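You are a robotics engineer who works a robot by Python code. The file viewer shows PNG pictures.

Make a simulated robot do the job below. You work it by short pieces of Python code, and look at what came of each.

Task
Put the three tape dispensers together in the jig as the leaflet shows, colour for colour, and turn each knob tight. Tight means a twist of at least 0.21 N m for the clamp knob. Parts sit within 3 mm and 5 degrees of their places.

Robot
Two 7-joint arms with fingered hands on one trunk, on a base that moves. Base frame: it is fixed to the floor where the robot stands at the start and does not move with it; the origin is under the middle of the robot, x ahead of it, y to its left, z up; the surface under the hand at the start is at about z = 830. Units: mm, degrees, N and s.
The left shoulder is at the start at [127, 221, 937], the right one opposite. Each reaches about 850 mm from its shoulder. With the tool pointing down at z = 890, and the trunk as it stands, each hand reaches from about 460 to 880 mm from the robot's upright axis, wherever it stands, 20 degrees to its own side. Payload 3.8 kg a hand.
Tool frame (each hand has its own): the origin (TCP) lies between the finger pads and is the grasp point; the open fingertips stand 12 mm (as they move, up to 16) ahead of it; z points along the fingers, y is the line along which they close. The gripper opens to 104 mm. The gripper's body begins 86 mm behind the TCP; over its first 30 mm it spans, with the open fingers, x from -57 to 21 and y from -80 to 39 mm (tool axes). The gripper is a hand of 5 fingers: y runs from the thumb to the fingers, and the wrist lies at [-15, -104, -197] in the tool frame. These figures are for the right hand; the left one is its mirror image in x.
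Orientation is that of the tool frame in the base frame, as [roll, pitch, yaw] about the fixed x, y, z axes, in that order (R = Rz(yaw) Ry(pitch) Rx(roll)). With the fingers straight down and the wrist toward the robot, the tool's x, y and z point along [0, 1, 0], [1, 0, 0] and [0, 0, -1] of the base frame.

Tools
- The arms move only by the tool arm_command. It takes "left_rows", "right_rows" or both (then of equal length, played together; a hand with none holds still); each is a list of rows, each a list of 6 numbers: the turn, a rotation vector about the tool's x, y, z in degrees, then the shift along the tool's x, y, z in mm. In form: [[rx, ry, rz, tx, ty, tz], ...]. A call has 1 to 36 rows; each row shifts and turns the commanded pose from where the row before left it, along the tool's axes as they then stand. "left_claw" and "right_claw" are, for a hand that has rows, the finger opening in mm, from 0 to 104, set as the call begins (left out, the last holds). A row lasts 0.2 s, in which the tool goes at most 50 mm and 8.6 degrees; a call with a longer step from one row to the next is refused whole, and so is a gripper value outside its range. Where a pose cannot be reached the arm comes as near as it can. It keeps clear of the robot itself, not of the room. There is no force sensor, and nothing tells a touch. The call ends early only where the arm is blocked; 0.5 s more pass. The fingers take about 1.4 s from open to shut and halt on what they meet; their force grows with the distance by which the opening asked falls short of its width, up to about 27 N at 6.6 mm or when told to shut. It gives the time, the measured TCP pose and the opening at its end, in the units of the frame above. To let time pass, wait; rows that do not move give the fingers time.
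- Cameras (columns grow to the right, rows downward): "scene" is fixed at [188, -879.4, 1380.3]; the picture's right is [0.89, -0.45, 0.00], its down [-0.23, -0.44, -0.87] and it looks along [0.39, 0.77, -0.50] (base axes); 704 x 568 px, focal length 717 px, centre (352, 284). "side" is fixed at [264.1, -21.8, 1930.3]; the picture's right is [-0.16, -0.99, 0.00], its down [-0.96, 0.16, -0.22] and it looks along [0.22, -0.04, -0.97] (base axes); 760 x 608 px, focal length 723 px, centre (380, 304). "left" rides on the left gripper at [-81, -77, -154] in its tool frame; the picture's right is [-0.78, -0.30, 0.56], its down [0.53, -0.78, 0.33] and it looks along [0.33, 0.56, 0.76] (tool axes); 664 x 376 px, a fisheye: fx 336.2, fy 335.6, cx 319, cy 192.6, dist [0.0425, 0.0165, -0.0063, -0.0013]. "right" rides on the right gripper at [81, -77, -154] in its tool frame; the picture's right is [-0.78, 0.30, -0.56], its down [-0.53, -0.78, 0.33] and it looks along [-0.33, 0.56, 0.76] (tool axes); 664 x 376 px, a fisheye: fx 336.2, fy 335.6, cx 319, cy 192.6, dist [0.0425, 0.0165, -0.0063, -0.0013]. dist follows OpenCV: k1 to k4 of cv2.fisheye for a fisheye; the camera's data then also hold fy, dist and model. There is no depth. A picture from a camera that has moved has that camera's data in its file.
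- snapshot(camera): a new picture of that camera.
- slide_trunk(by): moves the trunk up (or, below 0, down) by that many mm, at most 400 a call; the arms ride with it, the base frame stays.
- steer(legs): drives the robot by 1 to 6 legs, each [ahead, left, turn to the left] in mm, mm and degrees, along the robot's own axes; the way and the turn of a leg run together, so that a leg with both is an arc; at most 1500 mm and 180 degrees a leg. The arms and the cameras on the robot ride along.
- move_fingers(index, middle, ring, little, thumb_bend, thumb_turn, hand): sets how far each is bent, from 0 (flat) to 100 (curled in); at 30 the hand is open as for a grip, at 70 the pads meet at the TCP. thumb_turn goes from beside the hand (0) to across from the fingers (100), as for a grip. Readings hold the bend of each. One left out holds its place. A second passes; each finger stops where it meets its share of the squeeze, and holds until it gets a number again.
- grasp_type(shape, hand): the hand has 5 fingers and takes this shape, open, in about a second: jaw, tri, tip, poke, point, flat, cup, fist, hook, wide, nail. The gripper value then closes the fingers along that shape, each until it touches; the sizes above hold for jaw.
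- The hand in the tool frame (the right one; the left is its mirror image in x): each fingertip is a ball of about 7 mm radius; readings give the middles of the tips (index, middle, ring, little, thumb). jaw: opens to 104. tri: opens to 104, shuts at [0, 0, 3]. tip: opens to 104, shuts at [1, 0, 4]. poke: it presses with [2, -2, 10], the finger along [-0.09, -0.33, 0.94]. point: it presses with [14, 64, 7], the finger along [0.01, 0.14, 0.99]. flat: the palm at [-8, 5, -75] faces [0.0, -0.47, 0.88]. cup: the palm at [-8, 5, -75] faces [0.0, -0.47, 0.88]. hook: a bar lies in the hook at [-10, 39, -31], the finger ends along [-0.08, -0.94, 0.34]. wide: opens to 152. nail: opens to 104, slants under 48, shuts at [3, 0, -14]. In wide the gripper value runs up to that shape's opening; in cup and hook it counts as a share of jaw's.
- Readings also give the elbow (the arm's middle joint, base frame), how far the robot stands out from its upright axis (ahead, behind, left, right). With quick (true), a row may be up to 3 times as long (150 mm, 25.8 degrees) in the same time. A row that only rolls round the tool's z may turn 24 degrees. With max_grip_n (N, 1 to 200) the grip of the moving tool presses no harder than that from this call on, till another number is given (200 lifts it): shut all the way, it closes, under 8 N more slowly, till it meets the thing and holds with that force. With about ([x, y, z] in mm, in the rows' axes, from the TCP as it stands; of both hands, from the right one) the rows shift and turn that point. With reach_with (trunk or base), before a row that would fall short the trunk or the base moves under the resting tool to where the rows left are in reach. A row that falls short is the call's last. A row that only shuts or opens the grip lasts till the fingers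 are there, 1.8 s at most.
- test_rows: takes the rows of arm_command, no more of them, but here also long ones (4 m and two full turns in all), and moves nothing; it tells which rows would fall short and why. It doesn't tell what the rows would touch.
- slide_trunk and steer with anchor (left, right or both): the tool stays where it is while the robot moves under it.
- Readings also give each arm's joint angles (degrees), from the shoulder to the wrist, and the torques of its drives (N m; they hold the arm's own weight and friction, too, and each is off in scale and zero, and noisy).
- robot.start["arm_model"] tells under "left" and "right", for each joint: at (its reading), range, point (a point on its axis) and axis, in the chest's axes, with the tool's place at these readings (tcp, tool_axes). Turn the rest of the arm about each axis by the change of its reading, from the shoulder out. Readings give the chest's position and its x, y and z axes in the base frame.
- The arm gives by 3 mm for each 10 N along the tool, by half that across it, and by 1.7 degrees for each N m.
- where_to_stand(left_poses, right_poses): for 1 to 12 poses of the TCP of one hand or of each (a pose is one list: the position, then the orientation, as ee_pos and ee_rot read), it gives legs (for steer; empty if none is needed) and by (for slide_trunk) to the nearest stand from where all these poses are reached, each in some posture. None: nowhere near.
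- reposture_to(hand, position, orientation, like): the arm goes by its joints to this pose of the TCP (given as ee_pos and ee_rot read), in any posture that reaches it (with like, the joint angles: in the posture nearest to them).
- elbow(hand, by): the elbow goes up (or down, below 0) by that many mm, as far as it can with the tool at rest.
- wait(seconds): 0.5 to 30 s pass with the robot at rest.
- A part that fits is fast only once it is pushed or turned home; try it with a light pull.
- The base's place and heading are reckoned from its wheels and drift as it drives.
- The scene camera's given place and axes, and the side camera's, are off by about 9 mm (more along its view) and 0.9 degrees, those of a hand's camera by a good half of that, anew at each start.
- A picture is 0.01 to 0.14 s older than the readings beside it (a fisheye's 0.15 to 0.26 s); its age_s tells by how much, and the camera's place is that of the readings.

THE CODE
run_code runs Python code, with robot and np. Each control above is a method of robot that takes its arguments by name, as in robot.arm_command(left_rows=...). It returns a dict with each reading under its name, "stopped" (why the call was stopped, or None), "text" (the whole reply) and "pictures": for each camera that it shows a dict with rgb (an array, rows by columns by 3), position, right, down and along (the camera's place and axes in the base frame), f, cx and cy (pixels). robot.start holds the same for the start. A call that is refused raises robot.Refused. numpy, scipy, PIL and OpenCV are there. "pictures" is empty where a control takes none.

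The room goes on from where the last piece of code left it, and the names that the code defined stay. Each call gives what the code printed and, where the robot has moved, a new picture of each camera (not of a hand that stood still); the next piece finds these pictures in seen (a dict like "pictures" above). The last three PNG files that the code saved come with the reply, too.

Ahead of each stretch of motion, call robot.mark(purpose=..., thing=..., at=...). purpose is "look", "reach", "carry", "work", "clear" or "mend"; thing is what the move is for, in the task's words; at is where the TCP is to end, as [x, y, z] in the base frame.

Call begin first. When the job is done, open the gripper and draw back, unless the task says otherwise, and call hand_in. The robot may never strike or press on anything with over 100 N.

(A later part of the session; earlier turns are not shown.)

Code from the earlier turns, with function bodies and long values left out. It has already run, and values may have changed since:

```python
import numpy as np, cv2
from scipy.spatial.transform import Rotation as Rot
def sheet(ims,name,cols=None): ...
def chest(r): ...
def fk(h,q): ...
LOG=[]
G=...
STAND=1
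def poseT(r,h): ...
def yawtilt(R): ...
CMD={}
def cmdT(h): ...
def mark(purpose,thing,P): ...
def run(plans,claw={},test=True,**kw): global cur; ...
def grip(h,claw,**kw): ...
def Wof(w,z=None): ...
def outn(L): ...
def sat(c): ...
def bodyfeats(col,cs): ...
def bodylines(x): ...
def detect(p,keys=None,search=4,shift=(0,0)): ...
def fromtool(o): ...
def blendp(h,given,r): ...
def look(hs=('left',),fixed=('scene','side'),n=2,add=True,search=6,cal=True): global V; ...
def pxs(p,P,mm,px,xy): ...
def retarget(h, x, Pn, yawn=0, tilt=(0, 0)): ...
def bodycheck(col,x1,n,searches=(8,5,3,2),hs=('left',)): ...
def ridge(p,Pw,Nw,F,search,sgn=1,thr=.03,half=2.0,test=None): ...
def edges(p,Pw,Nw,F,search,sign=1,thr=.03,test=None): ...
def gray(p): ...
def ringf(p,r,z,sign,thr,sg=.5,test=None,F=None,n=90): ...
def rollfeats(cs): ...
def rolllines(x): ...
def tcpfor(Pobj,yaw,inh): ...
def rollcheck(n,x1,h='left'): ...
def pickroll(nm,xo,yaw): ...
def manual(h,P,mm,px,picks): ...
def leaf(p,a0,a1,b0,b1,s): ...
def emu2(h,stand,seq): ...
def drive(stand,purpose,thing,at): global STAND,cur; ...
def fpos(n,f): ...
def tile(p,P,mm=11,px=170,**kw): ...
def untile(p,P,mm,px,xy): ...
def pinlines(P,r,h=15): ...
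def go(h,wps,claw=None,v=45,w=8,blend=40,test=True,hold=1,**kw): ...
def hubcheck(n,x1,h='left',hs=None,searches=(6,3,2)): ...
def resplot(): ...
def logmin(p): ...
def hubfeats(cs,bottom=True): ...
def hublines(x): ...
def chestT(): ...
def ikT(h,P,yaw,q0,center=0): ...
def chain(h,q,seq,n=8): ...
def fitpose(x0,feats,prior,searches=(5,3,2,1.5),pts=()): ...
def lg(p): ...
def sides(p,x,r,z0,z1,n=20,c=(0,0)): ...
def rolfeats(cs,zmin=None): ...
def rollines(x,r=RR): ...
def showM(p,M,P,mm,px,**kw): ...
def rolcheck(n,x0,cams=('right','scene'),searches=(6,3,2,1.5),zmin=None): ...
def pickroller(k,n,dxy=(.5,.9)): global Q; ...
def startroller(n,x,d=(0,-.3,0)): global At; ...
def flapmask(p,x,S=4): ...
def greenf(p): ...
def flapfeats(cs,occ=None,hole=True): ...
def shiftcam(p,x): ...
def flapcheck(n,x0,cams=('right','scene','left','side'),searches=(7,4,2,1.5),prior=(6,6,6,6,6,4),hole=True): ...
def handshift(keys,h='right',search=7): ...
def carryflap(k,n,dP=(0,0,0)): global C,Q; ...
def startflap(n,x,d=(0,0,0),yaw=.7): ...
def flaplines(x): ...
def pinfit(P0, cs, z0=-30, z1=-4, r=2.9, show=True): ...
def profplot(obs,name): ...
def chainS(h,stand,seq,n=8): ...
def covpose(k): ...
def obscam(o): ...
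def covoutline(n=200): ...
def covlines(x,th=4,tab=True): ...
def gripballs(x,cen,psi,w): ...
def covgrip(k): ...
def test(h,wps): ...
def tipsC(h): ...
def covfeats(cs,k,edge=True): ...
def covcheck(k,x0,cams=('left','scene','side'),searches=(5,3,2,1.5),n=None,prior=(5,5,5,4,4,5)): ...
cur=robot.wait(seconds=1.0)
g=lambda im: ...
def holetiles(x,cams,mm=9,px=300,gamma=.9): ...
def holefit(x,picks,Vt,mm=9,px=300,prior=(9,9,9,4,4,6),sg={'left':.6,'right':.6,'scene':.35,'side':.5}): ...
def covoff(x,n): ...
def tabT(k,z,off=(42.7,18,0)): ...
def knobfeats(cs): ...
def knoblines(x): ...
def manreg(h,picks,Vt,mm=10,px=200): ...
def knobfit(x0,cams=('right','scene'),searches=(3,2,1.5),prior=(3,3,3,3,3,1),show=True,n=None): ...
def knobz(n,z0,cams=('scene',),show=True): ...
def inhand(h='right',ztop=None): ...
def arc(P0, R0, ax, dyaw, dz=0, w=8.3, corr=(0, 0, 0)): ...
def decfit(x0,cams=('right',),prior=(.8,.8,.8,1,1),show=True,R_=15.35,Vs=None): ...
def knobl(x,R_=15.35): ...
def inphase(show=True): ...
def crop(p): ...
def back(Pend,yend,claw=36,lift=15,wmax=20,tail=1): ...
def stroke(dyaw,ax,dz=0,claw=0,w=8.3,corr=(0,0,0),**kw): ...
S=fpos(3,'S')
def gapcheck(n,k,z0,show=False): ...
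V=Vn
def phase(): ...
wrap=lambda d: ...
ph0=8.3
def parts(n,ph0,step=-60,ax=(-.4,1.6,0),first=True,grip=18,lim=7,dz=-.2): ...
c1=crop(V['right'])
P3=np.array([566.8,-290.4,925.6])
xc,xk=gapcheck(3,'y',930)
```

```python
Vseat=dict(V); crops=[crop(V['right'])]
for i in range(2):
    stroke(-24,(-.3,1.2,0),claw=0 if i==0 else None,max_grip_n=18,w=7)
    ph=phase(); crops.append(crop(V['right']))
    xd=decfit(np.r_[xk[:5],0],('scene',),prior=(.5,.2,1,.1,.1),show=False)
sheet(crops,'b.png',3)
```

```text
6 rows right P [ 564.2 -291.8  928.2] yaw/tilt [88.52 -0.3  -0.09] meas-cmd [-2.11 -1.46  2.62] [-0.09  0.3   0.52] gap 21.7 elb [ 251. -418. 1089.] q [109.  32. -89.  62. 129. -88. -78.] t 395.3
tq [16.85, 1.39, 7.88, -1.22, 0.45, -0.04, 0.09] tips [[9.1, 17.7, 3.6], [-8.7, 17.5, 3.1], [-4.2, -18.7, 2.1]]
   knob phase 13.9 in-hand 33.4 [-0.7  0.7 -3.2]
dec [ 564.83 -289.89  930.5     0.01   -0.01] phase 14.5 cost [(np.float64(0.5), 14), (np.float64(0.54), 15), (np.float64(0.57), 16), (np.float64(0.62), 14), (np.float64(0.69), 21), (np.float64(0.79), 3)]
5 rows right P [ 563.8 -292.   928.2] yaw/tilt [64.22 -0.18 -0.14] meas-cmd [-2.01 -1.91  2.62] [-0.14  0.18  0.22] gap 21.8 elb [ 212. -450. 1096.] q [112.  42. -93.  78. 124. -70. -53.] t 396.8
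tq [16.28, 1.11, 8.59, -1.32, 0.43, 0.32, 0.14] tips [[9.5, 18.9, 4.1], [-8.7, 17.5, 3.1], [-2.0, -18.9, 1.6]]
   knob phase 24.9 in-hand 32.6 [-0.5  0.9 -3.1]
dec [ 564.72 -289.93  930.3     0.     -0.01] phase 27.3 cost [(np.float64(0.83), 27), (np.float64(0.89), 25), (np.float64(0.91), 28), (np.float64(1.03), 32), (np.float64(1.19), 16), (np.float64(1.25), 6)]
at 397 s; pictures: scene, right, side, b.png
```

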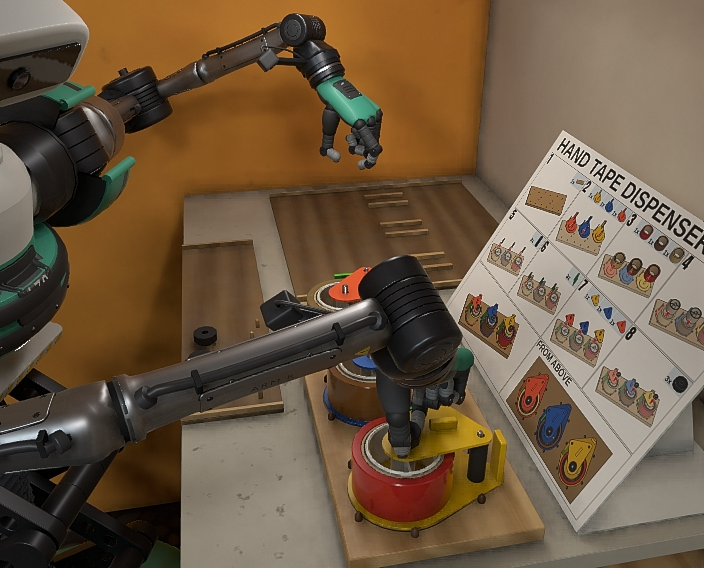

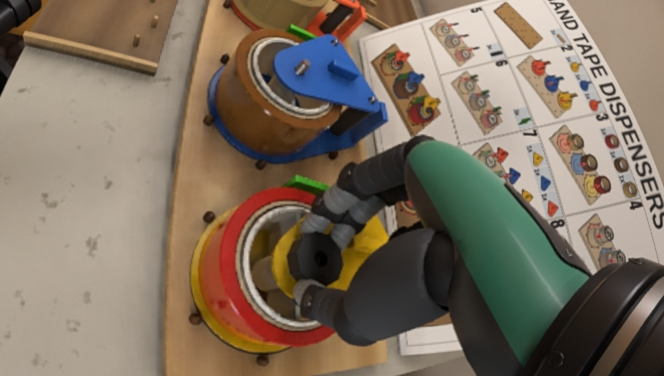

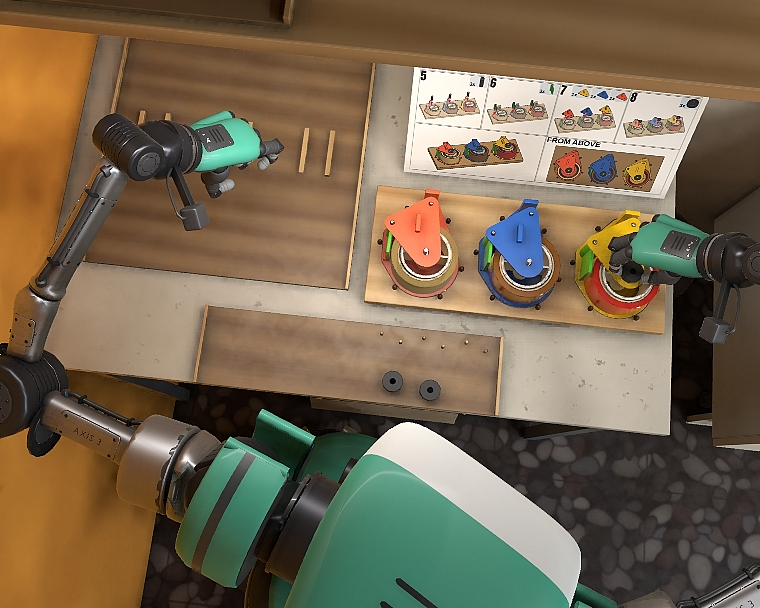

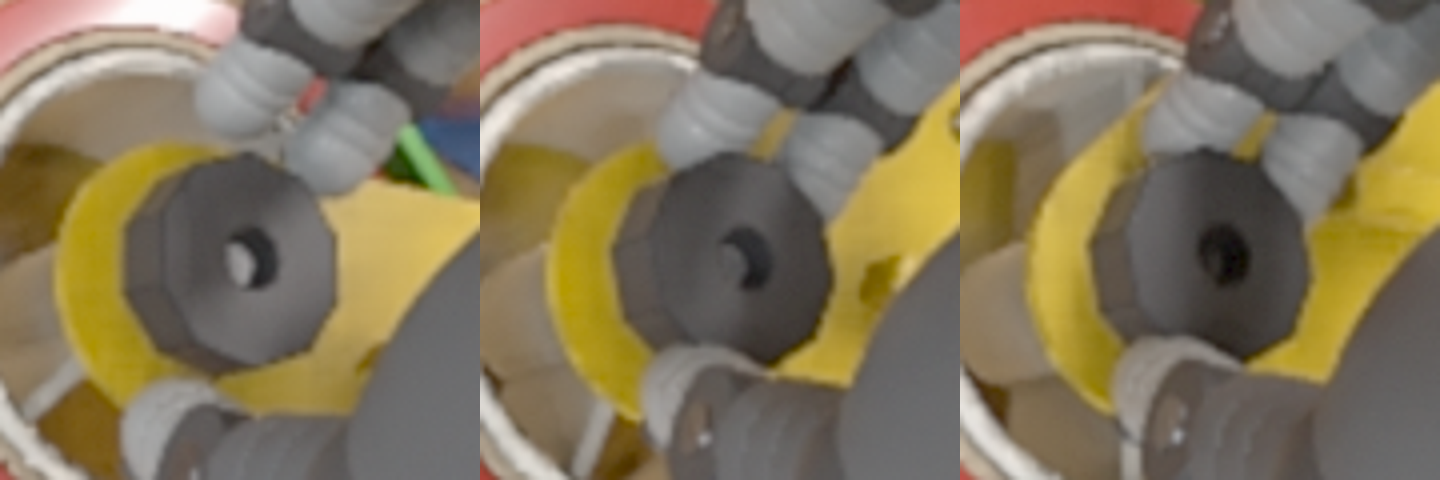

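```python
crops=[crop(V['right'])]; Vp=dict(V)
stroke(-12,(-.5,1.0,0),claw=None,max_grip_n=18,w=6)
ph=phase(); crops.append(crop(V['right']))
xd=decfit(np.r_[xk[:5],0],('scene',),prior=(.5,.2,1,.1,.1),show=False)
crops+=[tile(Vx['scene'],S+[20,0,-10],60,480,gamma=.6) for Vx in (Vp,V)]
sheet(crops,'b.png',2)
```

```text
3 rows right P [ 564.2 -292.3  928.4] yaw/tilt [52.32  0.04  0.22] meas-cmd [-1.49 -2.41  2.82] [ 0.22 -0.04  0.32] gap 20.2 elb [ 193. -462. 1103.] q [114.  46. -96.  85. 120. -62. -39.] t 397.9
tq [15.49, -0.68, 8.18, -0.35, 0.55, 0.21, 0.29] tips [[10.2, 18.0, 4.0], [-8.7, 17.5, 3.1], [-2.0, -18.9, 1.6]]
   knob phase 16.5 in-hand 0.2 [ 0.4  1.2 -1.5]
dec [ 564.67 -289.9   930.25   -0.01    0.01] phase 20.2 cost [(np.float64(0.74), 20), (np.float64(0.77), 21), (np.float64(0.77), 21), (np.float64(0.95), 25), (np.float64(1.02), 14), (np.float64(1.07), 4)]
at 398 s; pictures: scene, right, side, b.png
```

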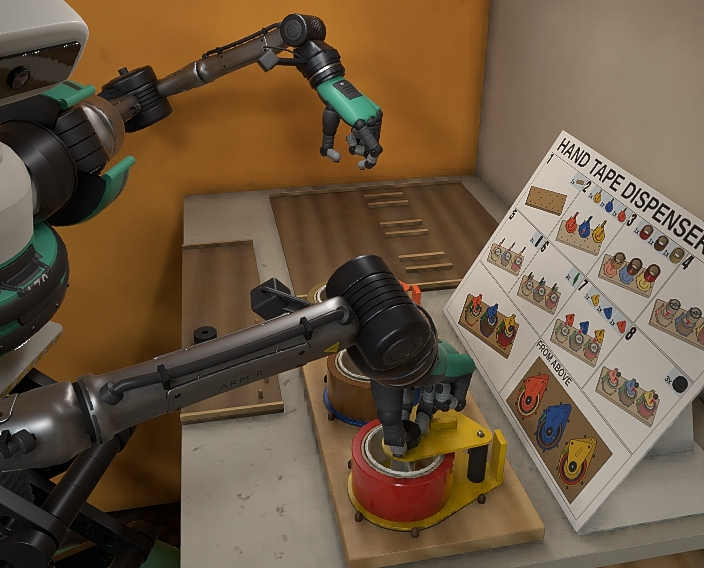

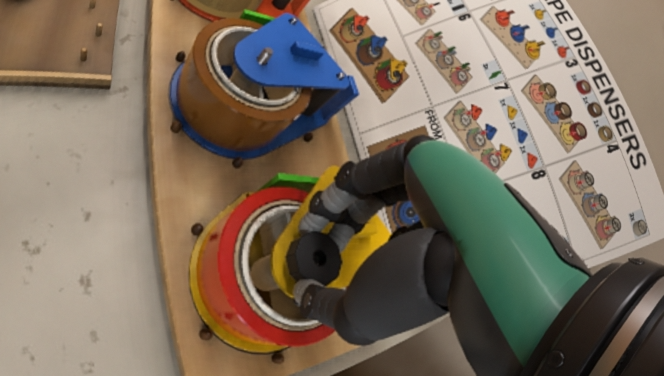

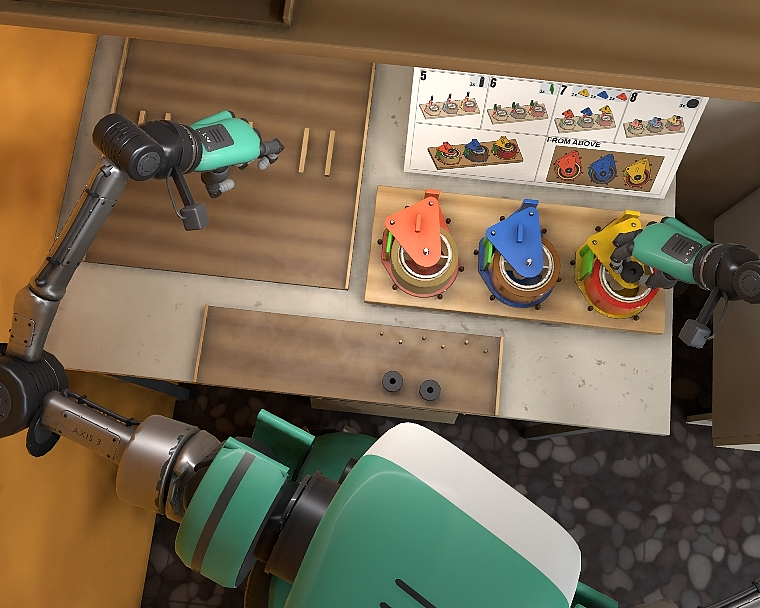

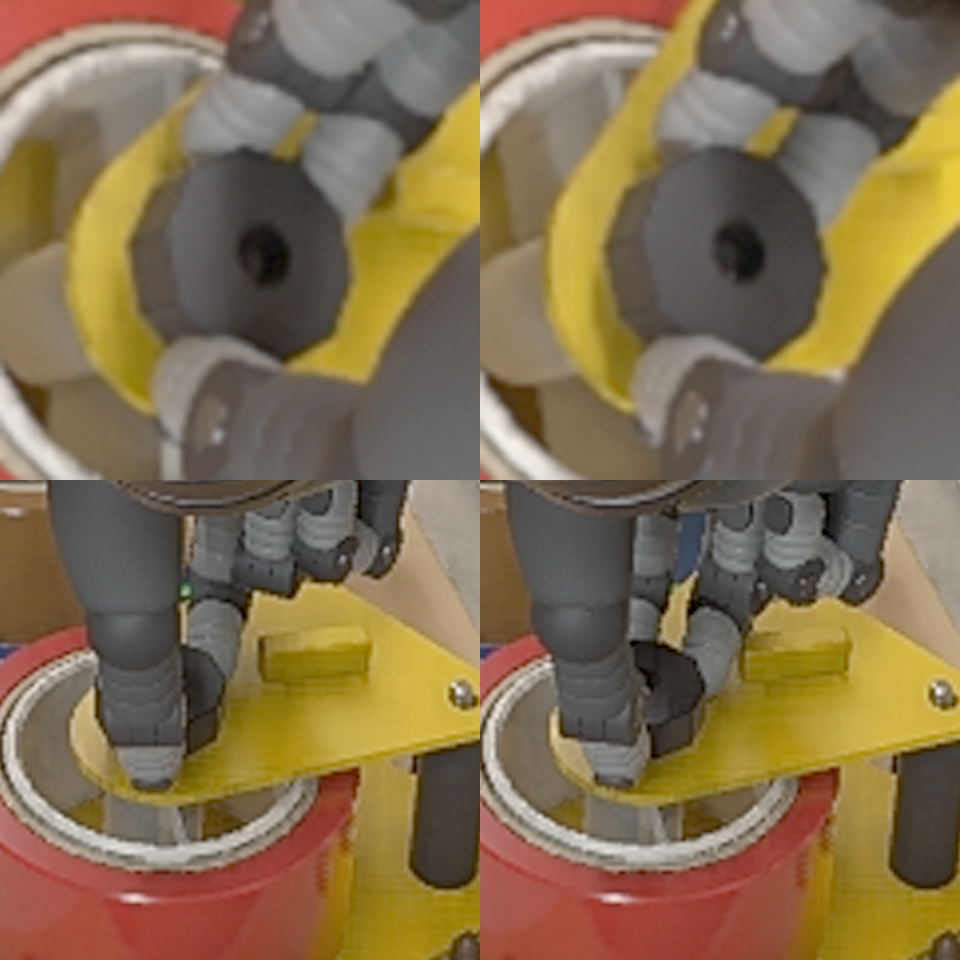

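```python
def jac(r,h='right'):
    q=np.array(r[h+'_joint angles'],float); p,R_,pts,axs=fk(h,q); c,Rch=chest(r); Rch=Rot.from_matrix(Rch).as_matrix()
    return np.hstack([(np.cross(axs,p-pts)/1000)@Rch.T,axs@Rch.T])   # tau = J @ [F,M] (base axes), exerted by the hand
def wrench(r,refs,sg=np.array([.45,.45,.35,.3,.12,.12,.05])):
    J=jac(r); d=np.array(r['right_joint torques'])-np.mean([x['right_joint torques'] for x in refs],0)
    A=np.vstack([J/sg[:,None],np.diag([1/8,1/8,1/8,1/.15,1/.15,1/2])]); w=np.linalg.lstsq(A,np.r_[d/sg,np.zeros(6)],rcond=None)[0]
    sd=np.sqrt(np.diag(np.linalg.inv(A.T@A))); print('F',w[:3].round(1),'M',w[3:].round(2),'sd Mz',sd[5].round(2),'res',((J@w-d)/sg).round(1)); return w
rs=[r for r in LOG if r['time_s']>320 and 'right_ee_pos' in r]
for r in rs: print(r['time_s'],round(yawtilt(poseT(r,'right')[1])[0]),r['right_finger_gap'],np.round(r['right_joint angles']),r['right_joint torques'])
refs=[r for r in rs[:-1] if abs(yawtilt(poseT(r,'right')[1])[0]-52)<2]
wrench(cur,refs); wrench(refs[0],refs[1:])
print(jac(cur).round(3))
```

```text
321.0 90 24.6 [ 87.  45. -76. 127. 102. -67. -33.] [10.85, 1.07, 7.16, 1.29, 0.31, 0.58, 0.01]
322.7 90 23.8 [ 90.  45. -74. 127. 104. -68. -32.] [11.49, 0.92, 7.48, 1.07, 0.43, 0.51, 0.04]
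326.0 112 24.7 [ 104.   18.  -71.   42.  113. -112.  -99.] [17.84, 0.04, 5.32, 1.78, 0.65, -0.17, 0.02]
327.3 112 23.6 [ 102.   18.  -71.   43.  113. -111.  -99.] [17.74, -0.09, 5.28, 1.52, 0.52, -0.15, 0.0]
328.2 112 23.5 [ 102.   19.  -71.   44.  113. -111.  -99.] [17.32, 0.55, 5.7, 1.85, 0.59, -0.05, 0.07]
329.1 112 23.8 [ 102.   19.  -71.   44.  112. -111.  -99.] [15.72, -0.44, 4.14, 1.23, 0.37, -0.02, 0.0]
332.6 0 25.0 [102.  49. -79. 105.  70. -69.  37.] [12.13, 0.35, 6.96, 0.07, -0.28, 0.39, 0.05]
335.8 -105 23.5 [ 120.   16. -103.   75.   82. -115.  136.] [14.5, 1.71, 5.42, -2.24, -0.79, -0.37, 0.16]
340.9 112 36.5 [ 109.   20.  -89.   44.  128. -106. -102.] [16.89, -0.29, 5.81, -0.54, 0.69, -0.24, -0.01]
347.6 -104 26.8 [ 128.   13. -114.   75.   92. -107.  136.] [15.56, 0.35, 6.38, -2.69, -0.18, -0.73, -0.01]
352.5 112 36.3 [ 108.   20.  -88.   44.  126. -106. -102.] [17.74, 0.61, 5.42, 0.31, 0.61, -0.16, 0.07]
354.4 92 24.4 [109.  30. -89.  59. 129. -91. -82.] [17.47, 0.09, 7.79, -0.86, 0.66, 0.19, -0.02]
354.7 92 24.4 [109.  30. -89.  59. 129. -91. -82.] [17.49, -0.3, 7.61, -0.86, 0.7, 0.14, -0.07]
360.2 -104 23.8 [ 128.   14. -114.   76.   92. -107.  136.] [16.56, 0.93, 5.86, -2.59, -0.44, -0.89, -0.06]
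365.0 112 34.1 [ 109.   20.  -89.   44.  127. -106. -102.] [17.93, -0.88, 5.7, -0.4, 0.62, -0.3, 0.01]
368.1 52 20.7 [116.  46. -98.  85. 121. -62. -40.] [16.09, -0.13, 9.07, -1.42, 0.31, 0.74, -0.04]
370.0 -8 20.8 [ 129.   46. -111.  106.   77.  -58.   53.] [14.63, -1.39, 8.5, -3.27, -0.78, 0.3, 0.03]
372.4 -68 20.4 [ 131.   26. -113.   95.   79.  -91.  112.] [16.01, 1.03, 7.16, -3.44, -1.06, -0.38, 0.04]
373.9 -98 21.2 [ 127.   16. -113.   79.   88. -105.  132.] [16.6, 1.58, 6.68, -2.98, -0.89, -0.68, 0.09]
378.6 112 34.7 [ 109.   20.  -88.   44.  127. -106. -102.] [17.45, 0.63, 5.88, -0.29, 0.69, -0.18, 0.05]
379.3 112 34.7 [ 108.   20.  -88.   45.  127. -106. -102.] [17.5, 0.64, 6.03, 0.17, 0.63, -0.15, 0.02]
381.8 52 21.8 [115.  46. -96.  85. 120. -62. -39.] [15.5, -1.03, 8.84, -1.58, 0.31, 0.46, 0.01]
383.9 -8 21.4 [ 131.   46. -112.  107.   78.  -57.   54.] [14.43, -1.54, 9.07, -2.56, -0.67, 0.48, 0.08]
385.2 -30 22.0 [ 132.   40. -114.  107.   72.  -70.   80.] [14.76, -1.56, 8.08, -2.6, -0.6, -0.21, 0.03]
387.1 -78 21.4 [ 130.   22. -114.   90.   82.  -96.  120.] [15.29, 0.21, 6.95, -3.06, -0.55, -0.53, -0.02]
388.4 -102 21.1 [ 126.   15. -113.   76.   90. -107.  134.] [16.33, 0.61, 6.32, -2.39, -0.24, -0.86, -0.01]
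393.0 112 35.1 [ 109.   21.  -89.   45.  128. -105. -102.] [17.6, -0.39, 5.82, 0.2, 0.64, -0.14, 0.06]
395.3 89 21.7 [109.  32. -89.  62. 129. -88. -78.] [16.85, 1.39, 7.88, -1.22, 0.45, -0.04, 0.09]
396.8 64 21.8 [112.  42. -93.  78. 124. -70. -53.] [16.28, 1.11, 8.59, -1.32, 0.43, 0.32, 0.14]
397.9 52 20.2 [114.  46. -96.  85. 120. -62. -39.] [15.49, -0.68, 8.18, -0.35, 0.55, 0.21, 0.29]
F [-2.2  2.3 -0.7] M [-0.11 -0.02 -0.33] sd Mz 0.1 res [-1.  -0.3  0.6 -1.2  0.5 -0.3 -0.1]
F [ 0.1 -0.4  0.7] M [ 0.01 -0.12 -0.  ] sd Mz 0.1 res [-0.2 -1.6  0.5 -1.3 -0.2 -0.7  0.1]
[[ 0.11 -0.08  0.51 -0.59 -0.81  0.  ]
 [-0.2  -0.44  0.02  0.15 -0.11 -0.98]
 [ 0.17  0.08  0.43  0.13 -0.98  0.13]
 [-0.08  0.39 -0.05 -0.05  0.12  0.99]
 [-0.01  0.2   0.07  1.    0.05  0.04]
 [ 0.21 -0.02  0.07  0.06 -0.92 -0.38]
 [-0.01  0.04  0.01  0.48  0.36 -0.8 ]]
at 398 s; pictures: none, as the robot has not moved
```

```python
crops=[crop(V['right'])]; Vp=dict(V)
stroke(-16,(0,1.1,0),claw=None,max_grip_n=18,w=6)
ph=phase(); crops.append(crop(V['right']))
xd=decfit(np.r_[xk[:5],0],('scene',),prior=(.5,.2,1,.1,.1),show=False)
crops+=[tile(Vx['scene'],S+[20,0,-10],60,480,gamma=.6) for Vx in (Vp,V)]
sheet(crops,'b.png',2)
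# gravity model of the free arm, fitted to all free readings of the right arm
def gfeat(r,h='right'):
    q=np.array(r[h+'_joint angles'],float); p,R_,pts,axs=fk(h,q); c,Rch=chest(r); Rch=Rot.from_matrix(Rch).as_matrix(); g=Rch.T@[0,0,1.]
    Q=[(pts[1],2),(pts[3],3),(pts[5],5),(p,7),(p+100*R_[:,0],7),(p+100*R_[:,1],7),(p+100*R_[:,2],7)]
    F=np.zeros((7,len(Q)))
    for j in range(7):
        for k,(x,m) in enumerate(Q):
            if j<m: F[j,k]=np.cross(axs[j],(x-pts[j])/1000)@g*9.81
    return F
FREE=[r for r in LOG if 'right_joint torques' in r and (r['time_s']<328.5 or r['time_s'] in(332.6,335.8,340.9,347.6,352.5,354.4,360.2,365.0,368.1,370.0,373.9,378.6,381.8,383.9,393.0))]
seen_=set(); FR=[]
for r in FREE:
    k=tuple(np.round(r['right_joint angles']))
    if k not in seen_: seen_.add(k); FR.append(r)
Fs=np.array([gfeat(r) for r in FR]); Ts=np.array([r['right_joint torques'] for r in FR]); GM=[]
for j in range(7):
    A=np.c_[Fs[:,j],np.ones(len(FR))]; w=np.ones(len(FR))
    for it in range(6):
        c=np.linalg.lstsq(A*w[:,None],Ts[:,j]*w,rcond=1e-4)[0]; e=Ts[:,j]-A@c; s=1.48*np.median(abs(e)); w=1/np.sqrt(1+(e/(2*s))**2)
    GM.append((c,s)); print(j,len(FR),round(s,3))
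def wr(r):
    F=gfeat(r); d=np.array(r['right_joint torques'])-[np.r_[F[j],1]@GM[j][0] for j in range(7)]; sg=np.array([g[1] for g in GM])*1.1; J=jac(r)
    A=np.vstack([J/sg[:,None],np.diag([1/8,1/8,1/8,1/.15,1/.15,1/2])]); w=np.linalg.lstsq(A,np.r_[d/sg,np.zeros(6)],rcond=None)[0]
    sd=np.sqrt(np.diag(np.linalg.inv(A.T@A))); print(r['time_s'],'yaw',round(yawtilt(poseT(r,'right')[1])[0]),'F',w[:3].round(1),'M',w[3:].round(2),'sd',sd[5].round(2),'d7',d[6].round(2)); return w
for r in LOG:
    if r['time_s']>327 and 'right_ee_pos' in r: wr(r)
```

```text
4 rows right P [ 564.  -292.4  928.7] yaw/tilt [36.73  0.6   0.2 ] meas-cmd [-1.47 -2.69  3.12] [ 0.19 -0.6   0.72] gap 20.0 elb [ 174. -467. 1113.] q [ 120.   49. -102.   94.  111.  -54.  -18.] t 399.1
tq [11.72, -1.1, 7.36, -0.84, 0.16, -0.09, 0.3] tips [[8.6, 17.2, 3.8], [-8.1, 17.8, 4.0], [-0.5, -18.7, 2.4]]
   knob phase 3.3 in-hand 2.6 [ 0.1  1.3 -1.9]
dec [ 564.73 -289.92  930.11    0.03   -0.01] phase 6.6 cost [(np.float64(0.83), 7), (np.float64(0.83), 35), (np.float64(0.86), 3), (np.float64(0.87), 18), (np.float64(0.89), 24), (np.float64(0.96), 3)]
0 86 0.414
1 86 0.461
2 86 0.23
3 86 0.244
4 86 0.048
5 86 0.089
6 86 0.041
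327.3 yaw 112 F [ 0.2 -0.3 -0.3] M [-0.03  0.03  0.04] sd 0.09 d7 -0.02
328.2 yaw 112 F [ 0.1  0.1 -0.2] M [-0.01 -0.03 -0.08] sd 0.09 d7 0.05
329.1 yaw 112 F [ 0.1  0.6 -4.4] M [ 0.05  0.03 -0.01] sd 0.09 d7 -0.02
332.6 yaw 0 F [ 0.7  0.2 -3.5] M [ 0.01 -0.03 -0.03] sd 0.09 d7 0.03
335.8 yaw -105 F [ 0.5 -2.5 -3.7] M [-0.01 -0.01 -0.1 ] sd 0.09 d7 0.14
340.9 yaw 112 F [-0.1  0.2 -0.7] M [ 0.09 -0.01  0.02] sd 0.09 d7 -0.03
347.6 yaw -104 F [-0.7  1.6  0.2] M [ 0.01  0.05 -0.08] sd 0.09 d7 -0.03
352.5 yaw 112 F [-0.4  0.4 -0.5] M [-0.05 -0.03 -0.06] sd 0.09 d7 0.05
354.4 yaw 92 F [ 0.7 -1.1  1.5] M [0.03 0.01 0.03] sd 0.09 d7 -0.04
354.7 yaw 92 F [ 0.8 -0.9  1.2] M [0.05 0.02 0.1 ] sd 0.09 d7 -0.09
360.2 yaw -104 F [-1.7  0.3  0.6] M [-0.01 -0.    0.05] sd 0.09 d7 -0.08
365.0 yaw 112 F [0.1 0.1 0.3] M [-0.04  0.07  0.07] sd 0.09 d7 -0.01
368.1 yaw 52 F [ 0.2 -0.7  1.5] M [-0.05 -0.05  0.01] sd 0.09 d7 -0.06
370.0 yaw -8 F [ 0.3 -1.2  1.5] M [ 0.01  0.08 -0.05] sd 0.09 d7 0.01
372.4 yaw -68 F [ 0.2 -1.3  1.6] M [ 0.08 -0.    0.02] sd 0.09 d7 0.02
373.9 yaw -98 F [-0.1 -0.6  1.6] M [-0.02 -0.03 -0.02] sd 0.09 d7 0.07
378.6 yaw 112 F [-0.3 -0.1  0. ] M [ 0.08 -0.05 -0.07] sd 0.09 d7 0.03
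379.3 yaw 112 F [-0.1  0.1  0. ] M [-0.02 -0.04 -0.02] sd 0.09 d7 -0.0
381.8 yaw 52 F [-0.1 -0.7  1.1] M [-0.02  0.08  0.03] sd 0.09 d7 -0.01
383.9 yaw -8 F [0.2 0.3 2. ] M [-0.08  0.02 -0.09] sd 0.09 d7 0.06
385.2 yaw -30 F [-1.6  0.8  2. ] M [-0.06  0.09 -0.12] sd 0.09 d7 0.01
387.1 yaw -78 F [-0.4  0.4  0.7] M [ 0.08  0.09 -0.05] sd 0.09 d7 -0.04
388.4 yaw -102 F [-1.6  1.3  0.7] M [ 0.01  0.01 -0.06] sd 0.09 d7 -0.03
393.0 yaw 112 F [ 0.2  0.9 -0.4] M [-0.12  0.03 -0.01] sd 0.09 d7 0.04
395.3 yaw 89 F [-1.1 -2.2  1.5] M [ 0.06 -0.03 -0.09] sd 0.09 d7 0.07
396.8 yaw 64 F [-1.5 -1.3  1.6] M [ 0.03 -0.05 -0.17] sd 0.09 d7 0.12
397.9 yaw 52 F [-2.   1.5  0.3] M [-0.16  0.01 -0.32] sd 0.09 d7 0.27
399.1 yaw 37 F [-2.1  1.1 -2.8] M [-0.15  0.04 -0.4 ] sd 0.09 d7 0.28
at 399 s; pictures: scene, right, side, b.png
```

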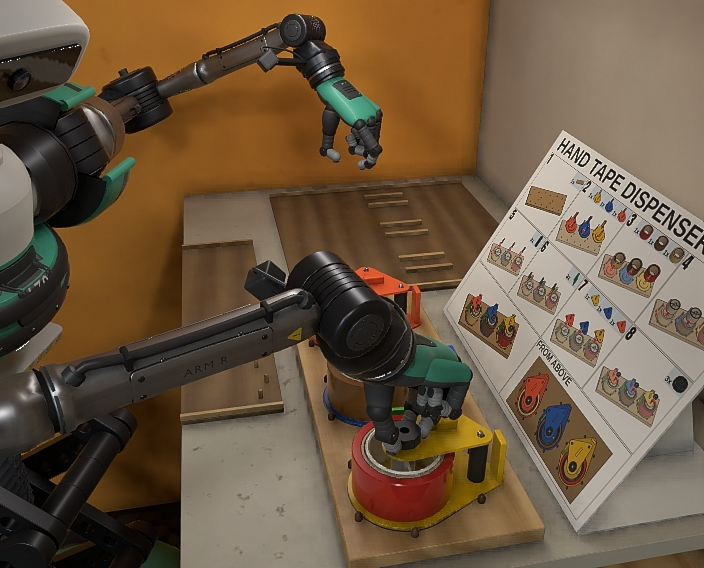

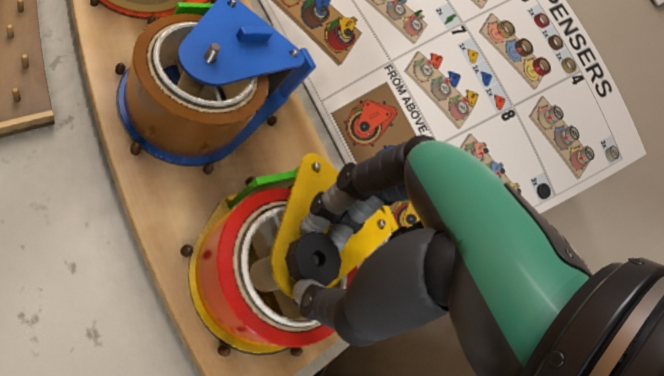

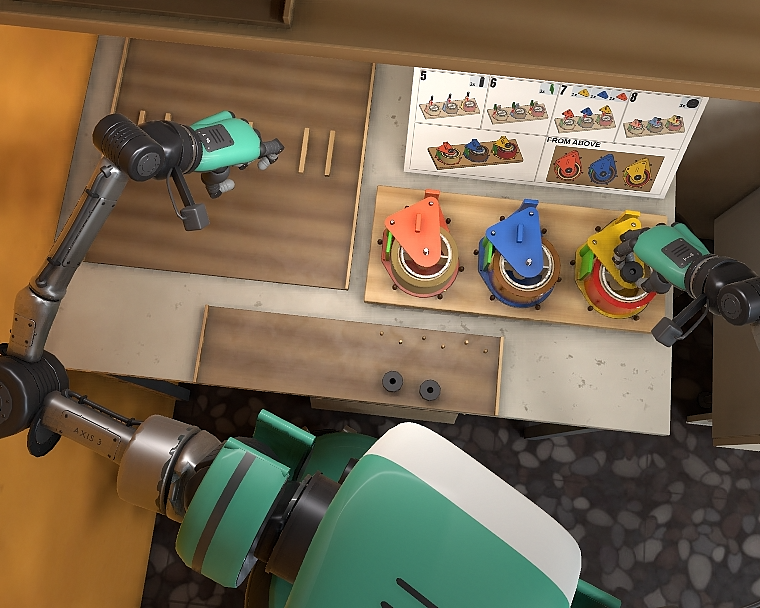

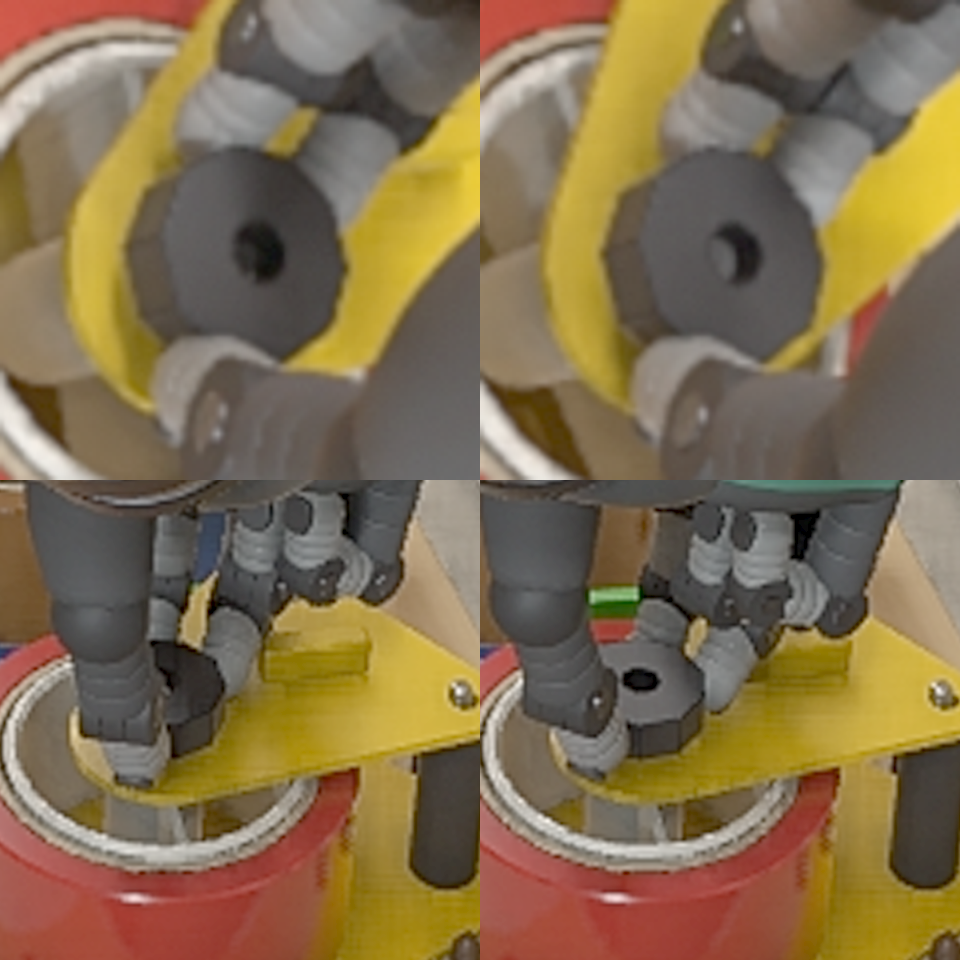

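```python
look((),add=False)
KX={}
for K,d in (('K1',[-.5,-2.5,0]),('K2',[-.5,-2.5,0])):
    KX[K]=knobfit(np.r_[G['X'][K]+d,0,0,0],cams=('scene','side'),prior=(3,3,.5,.1,.1,1),show=(K=='K2'))
k=KX['K2'][:3]; S2=fpos(2,'S')
for y in (55,65,75):
    test('right',[([566,-290,970],37),([k[0],k[1],920],y),([k[0],k[1],857],y)])
for y0,y1 in ((112,-100),(120,-100),(128,-90),(128,-110)):
    print(y0,y1); test('right',[([566,-290,970],37),([k[0],k[1],920],65),([S2[0],S2[1],945],y0),([S2[0],S2[1],930],y0),([S2[0],S2[1],930],10),([S2[0],S2[1],930],y1)])
```

```text
fit [377.46  35.54 857.64   0.     0.01   0.  ] sd [0.17 0.16 0.28 0.1  0.1  1.  ] n [10, 25, 28, 55] med 0.65
fit [369.84 -21.15 862.83   0.     0.     0.  ] sd [0.2  0.19 0.48 0.1  0.1  1.  ] n [4, 27, 28, 57] med 0.63
every row is in reach
right fingertips at the last pose, as now bent (base frame): [[355.0, -104.0, 849.0], [366.0, -117.0, 849.0], [359.0, -144.0, 919.0], [366.0, -154.0, 923.0], [333.0, -135.0, 851.0]]
every row is in reach
right fingertips at the last pose, as now bent (base frame): [[351.0, -102.0, 849.0], [364.0, -114.0, 849.0], [363.0, -141.0, 919.0], [371.0, -151.0, 923.0], [335.0, -137.0, 851.0]]
every row is in reach
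right fingertips at the last pose, as now bent (base frame): [[348.0, -102.0, 849.0], [363.0, -111.0, 849.0], [366.0, -138.0, 919.0], [375.0, -146.0, 923.0], [338.0, -139.0, 851.0]]
112 -100
every row is in reach
right fingertips at the last pose, as now bent (base frame): [[503.0, -310.0, 922.0], [487.0, -303.0, 922.0], [482.0, -276.0, 992.0], [472.0, -269.0, 996.0], [510.0, -273.0, 924.0]]
120 -100
every row is in reach
right fingertips at the last pose, as now bent (base frame): [[503.0, -310.0, 922.0], [487.0, -303.0, 922.0], [482.0, -276.0, 992.0], [472.0, -269.0, 996.0], [510.0, -273.0, 924.0]]
128 -90
every row is in reach
right fingertips at the last pose, as now bent (base frame): [[506.0, -310.0, 922.0], [490.0, -306.0, 922.0], [479.0, -280.0, 992.0], [468.0, -275.0, 996.0], [506.0, -272.0, 924.0]]
128 -110
every row is in reach
right fingertips at the last pose, as now bent (base frame): [[499.0, -310.0, 922.0], [485.0, -300.0, 922.0], [484.0, -273.0, 992.0], [476.0, -264.0, 996.0], [513.0, -274.0, 924.0]]
at 399 s; pictures: scene, side, a.png
```

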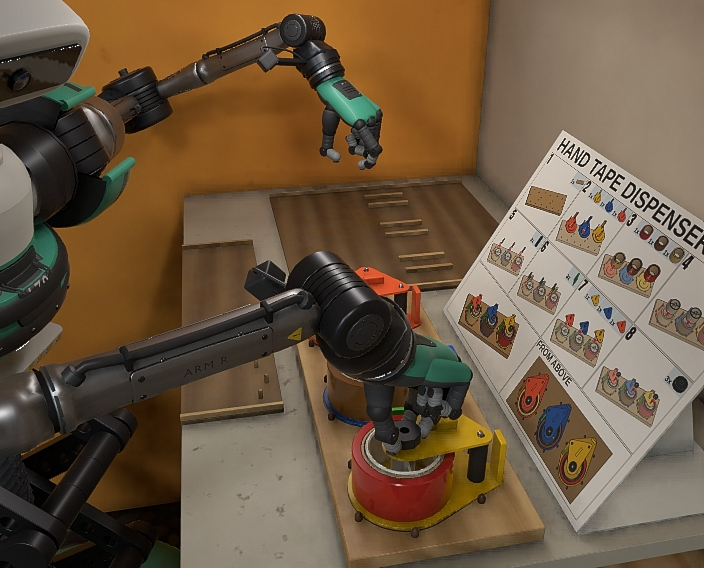

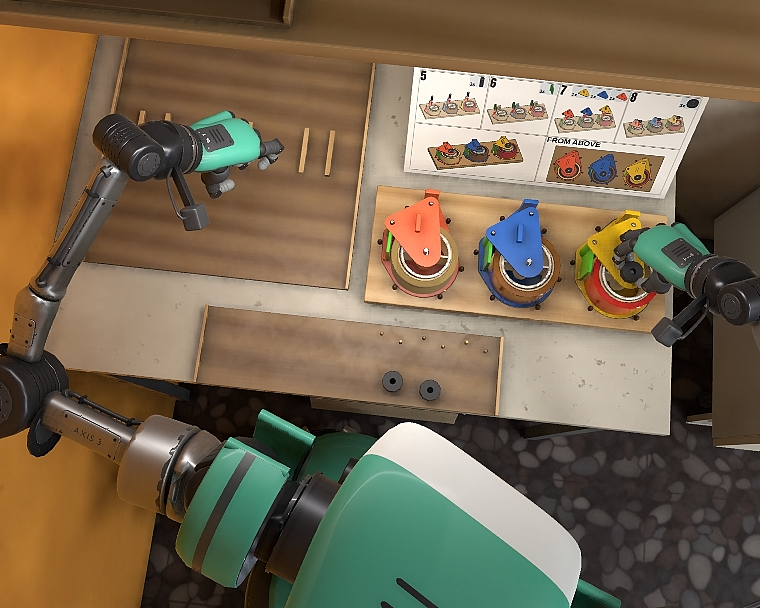

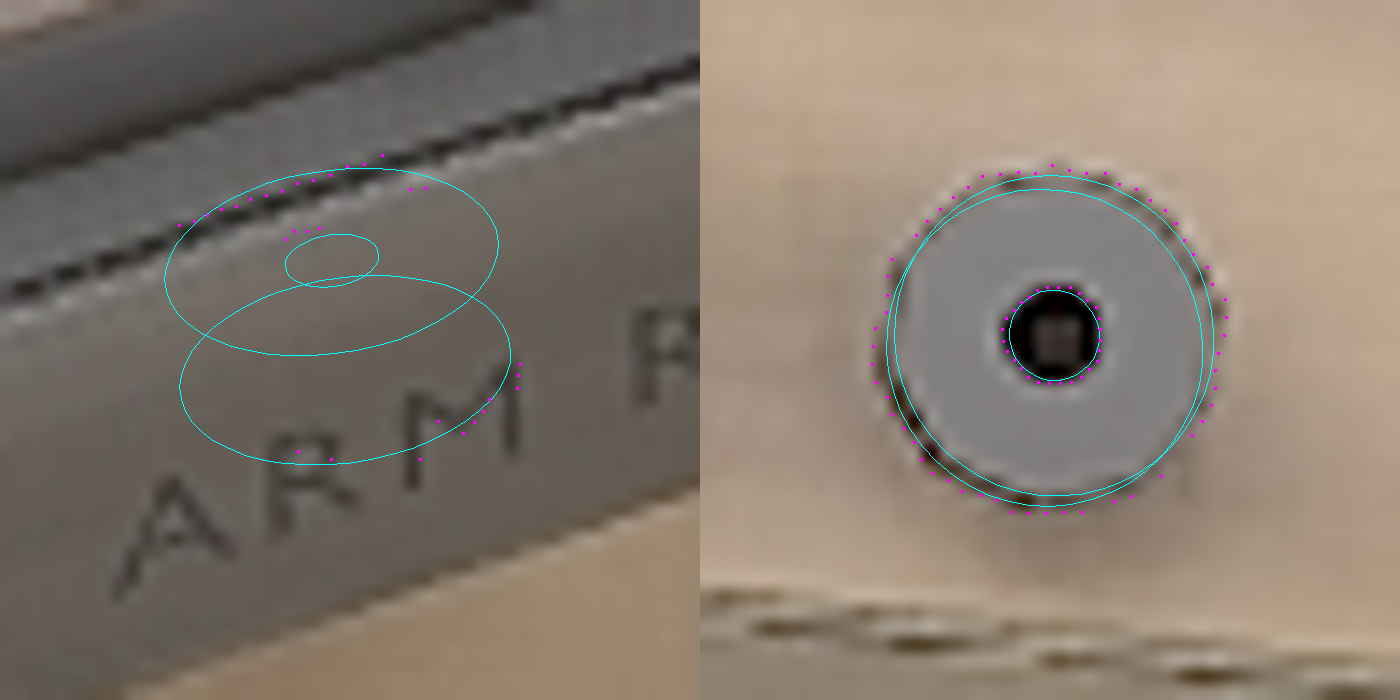

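```python
def shiftcmd(h,dT):
    Rw,tw=Wof(G['W'][STAND]); CMD[h]=(CMD[h][0]+Rw.T@np.array(dT,float),CMD[h][1])
shiftcmd('right',[-1.0,-1.3,3.8])
Pc,Rc=cmdT('right')
mark('clear','clamp knob',Pc+[0,0,30])
run({'right':[(Pc,Rc),(Pc+[0,0,5],Rc),(Pc+[0,0,15],Rc)]},{'right':32})
k=np.array([370.3,-21.2,858.2]); YP=65
Ph=tcpfor(k,YP,[0,1.2,0])*[1,1,0]+[1.3,.3,882]
mark('reach','clamp knob',Ph*[1,1,0]+[0,0,858.5])
go('right',[(Pc+[-10,10,45],Rc),([410,-90,960],60),(Ph+[0,0,30],YP),(Ph,YP)],claw=40,v=[25,45,35,12],w=8,blend=[25,70,20],hold=2)
look(('right',),add=False)
def relknob(k0):
    Vs=V['right']; P,R=poseT(cur,'right')
    x=knobfit(np.r_[k0,0,0,0],cams=('right',),prior=(4,4,.3,.1,.1,1),searches=(5,3,2))
    tp=tipsC('right'); print('tips',tp[[0,1,4]].round(1).tolist()); d=x[:3]-(P+R@[0,1.3,0]); print('knob - axis',d.round(2)); return d
d=relknob(k)
```

```text
3 rows right P [ 564.1 -294.3  943.5] yaw/tilt [36.32  0.14 -0.02] meas-cmd [-0.35 -3.32 -0.88] [-0.02 -0.14  0.32] gap 34.1 elb [ 173. -470. 1121.] q [ 121.   49. -101.   93.  111.  -56.  -17.] t 401.1
16 rows right P [368.7 -24.4 879.7] yaw/tilt [65.32  0.13  0.05] meas-cmd [-2.42 -2.41 -2.28] [ 0.05 -0.13  0.32] gap 41.1 elb [ 230. -426. 1142.] q [ 123.   35. -105.  134.   90.  -40.   15.] t 404.5
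fit [369.34 -21.51 858.19   0.    -0.    -0.  ] sd [0.2  0.09 0.29 0.1  0.1  1.  ] n [28, 49] med 0.37
tips [[372.9, 3.6, 875.4], [388.7, -3.6, 876.3], [358.3, -50.6, 876.9]]
knob - axis [  0.12   1.7  -21.53]
at 405 s; pictures: scene, right, side, a.png
```

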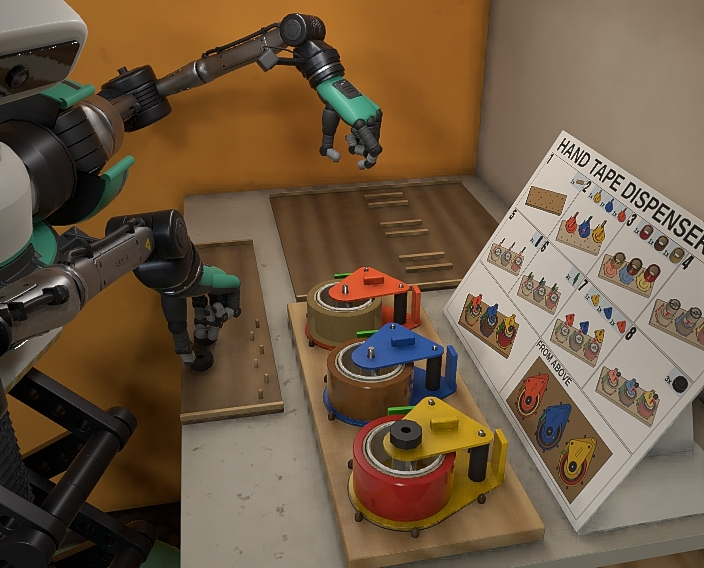

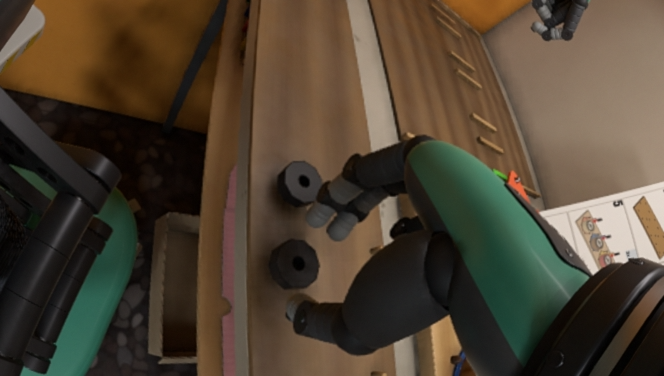

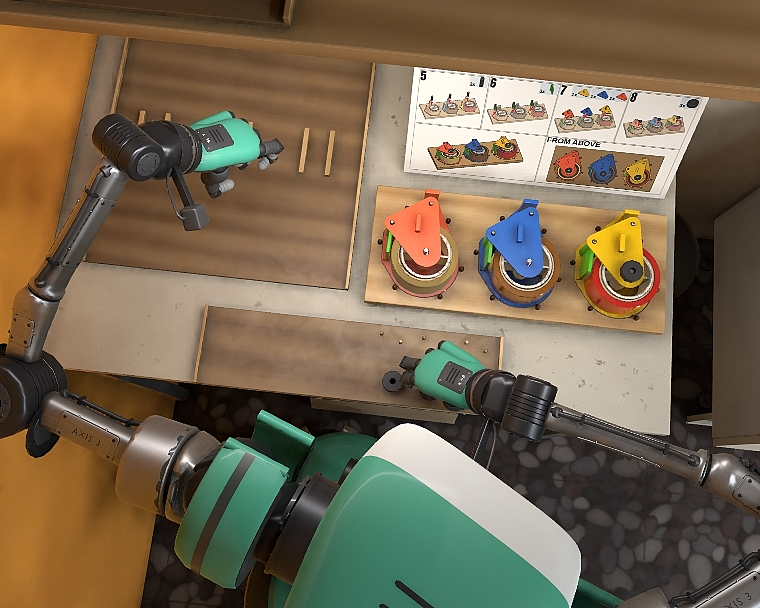

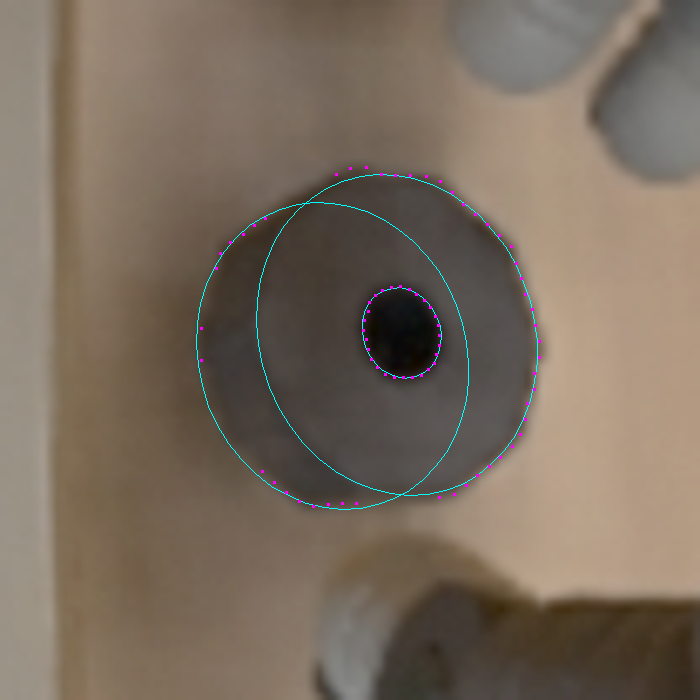

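```python
Pc,Rc=cmdT('right'); Pg=Pc+[d[0]+.3,d[1],-23.0]
mark('reach','clamp knob',Pg)
go('right',[(Pg+[0,0,15],YP),(Pg,YP)],v=[7,7],blend=4,hold=0)
grip('right',0,max_grip_n=12)
if 21<cur['right_finger_gap']<29:
    S=fpos(2,'S'); Y0=120
    Ph=tcpfor([S[0],S[1],946],Y0,[0.3,1.8,-2.2])+[1.4,.9,1.9]; print(Ph)
    mark('carry','clamp knob',Ph-[0,0,12])
    go('right',[(Pg+[0,0,35],YP),(Pg+[35,-25,100],78),(Ph+[-15,10,22],Y0),(Ph,Y0)],v=[16,35,38,12],w=8,blend=[15,50,15],hold=3)
    look(('right',))
    xk=knobfit([S[0],S[1],946,0,0,0],n=2,searches=(5,3,2,1.5))
```

```text
5 rows right P [368.9 -20.9 857.2] yaw/tilt [65.32  0.13  0.05] meas-cmd [-2.66 -0.64 -1.78] [ 0.05 -0.13  0.32] gap 41.1 elb [ 232. -424. 1134.] q [ 121.   34. -108.  134.   85.  -39.   17.] t 405.8
1 rows right P [369.  -20.8 857.5] yaw/tilt [65.12 -0.09  0.04] meas-cmd [-2.5  -0.49 -1.48] [0.04 0.09 0.12] gap 23.2 elb [ 232. -424. 1134.] q [ 121.   34. -107.  134.   85.  -39.   17.] t 407.8
tips [[8.2, 18.7, 4.1], [-8.2, 17.2, 4.3], [-24.9, -6.7, -63.0], [-36.0, -7.0, -68.1], [1.9, -20.8, 3.1]] bend [61.0, 62.0, 100.0, 100.0, 60.0, 100.0]
[ 567.53 -142.33  945.7 ]
18 rows right P [ 565.2 -143.3  942.8] yaw/tilt [120.12   0.1   -0.17] meas-cmd [-2.35 -1.02 -2.88] [-0.17 -0.1   0.12] gap 23.4 elb [ 318. -321. 1096.] q [ 110.    9.  -87.   52.  130. -100.  -92.] t 411.9
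fit [ 565.39 -145.64  944.65   -0.62   -0.77   -0.01] sd [0.12 0.24 0.29 0.96 1.08 1.  ] n [28, 41, 28, 40] med 0.48
bottom off [ 0.64 -3.99  3.45]
at 412 s; pictures: scene, right, side, a.png
```

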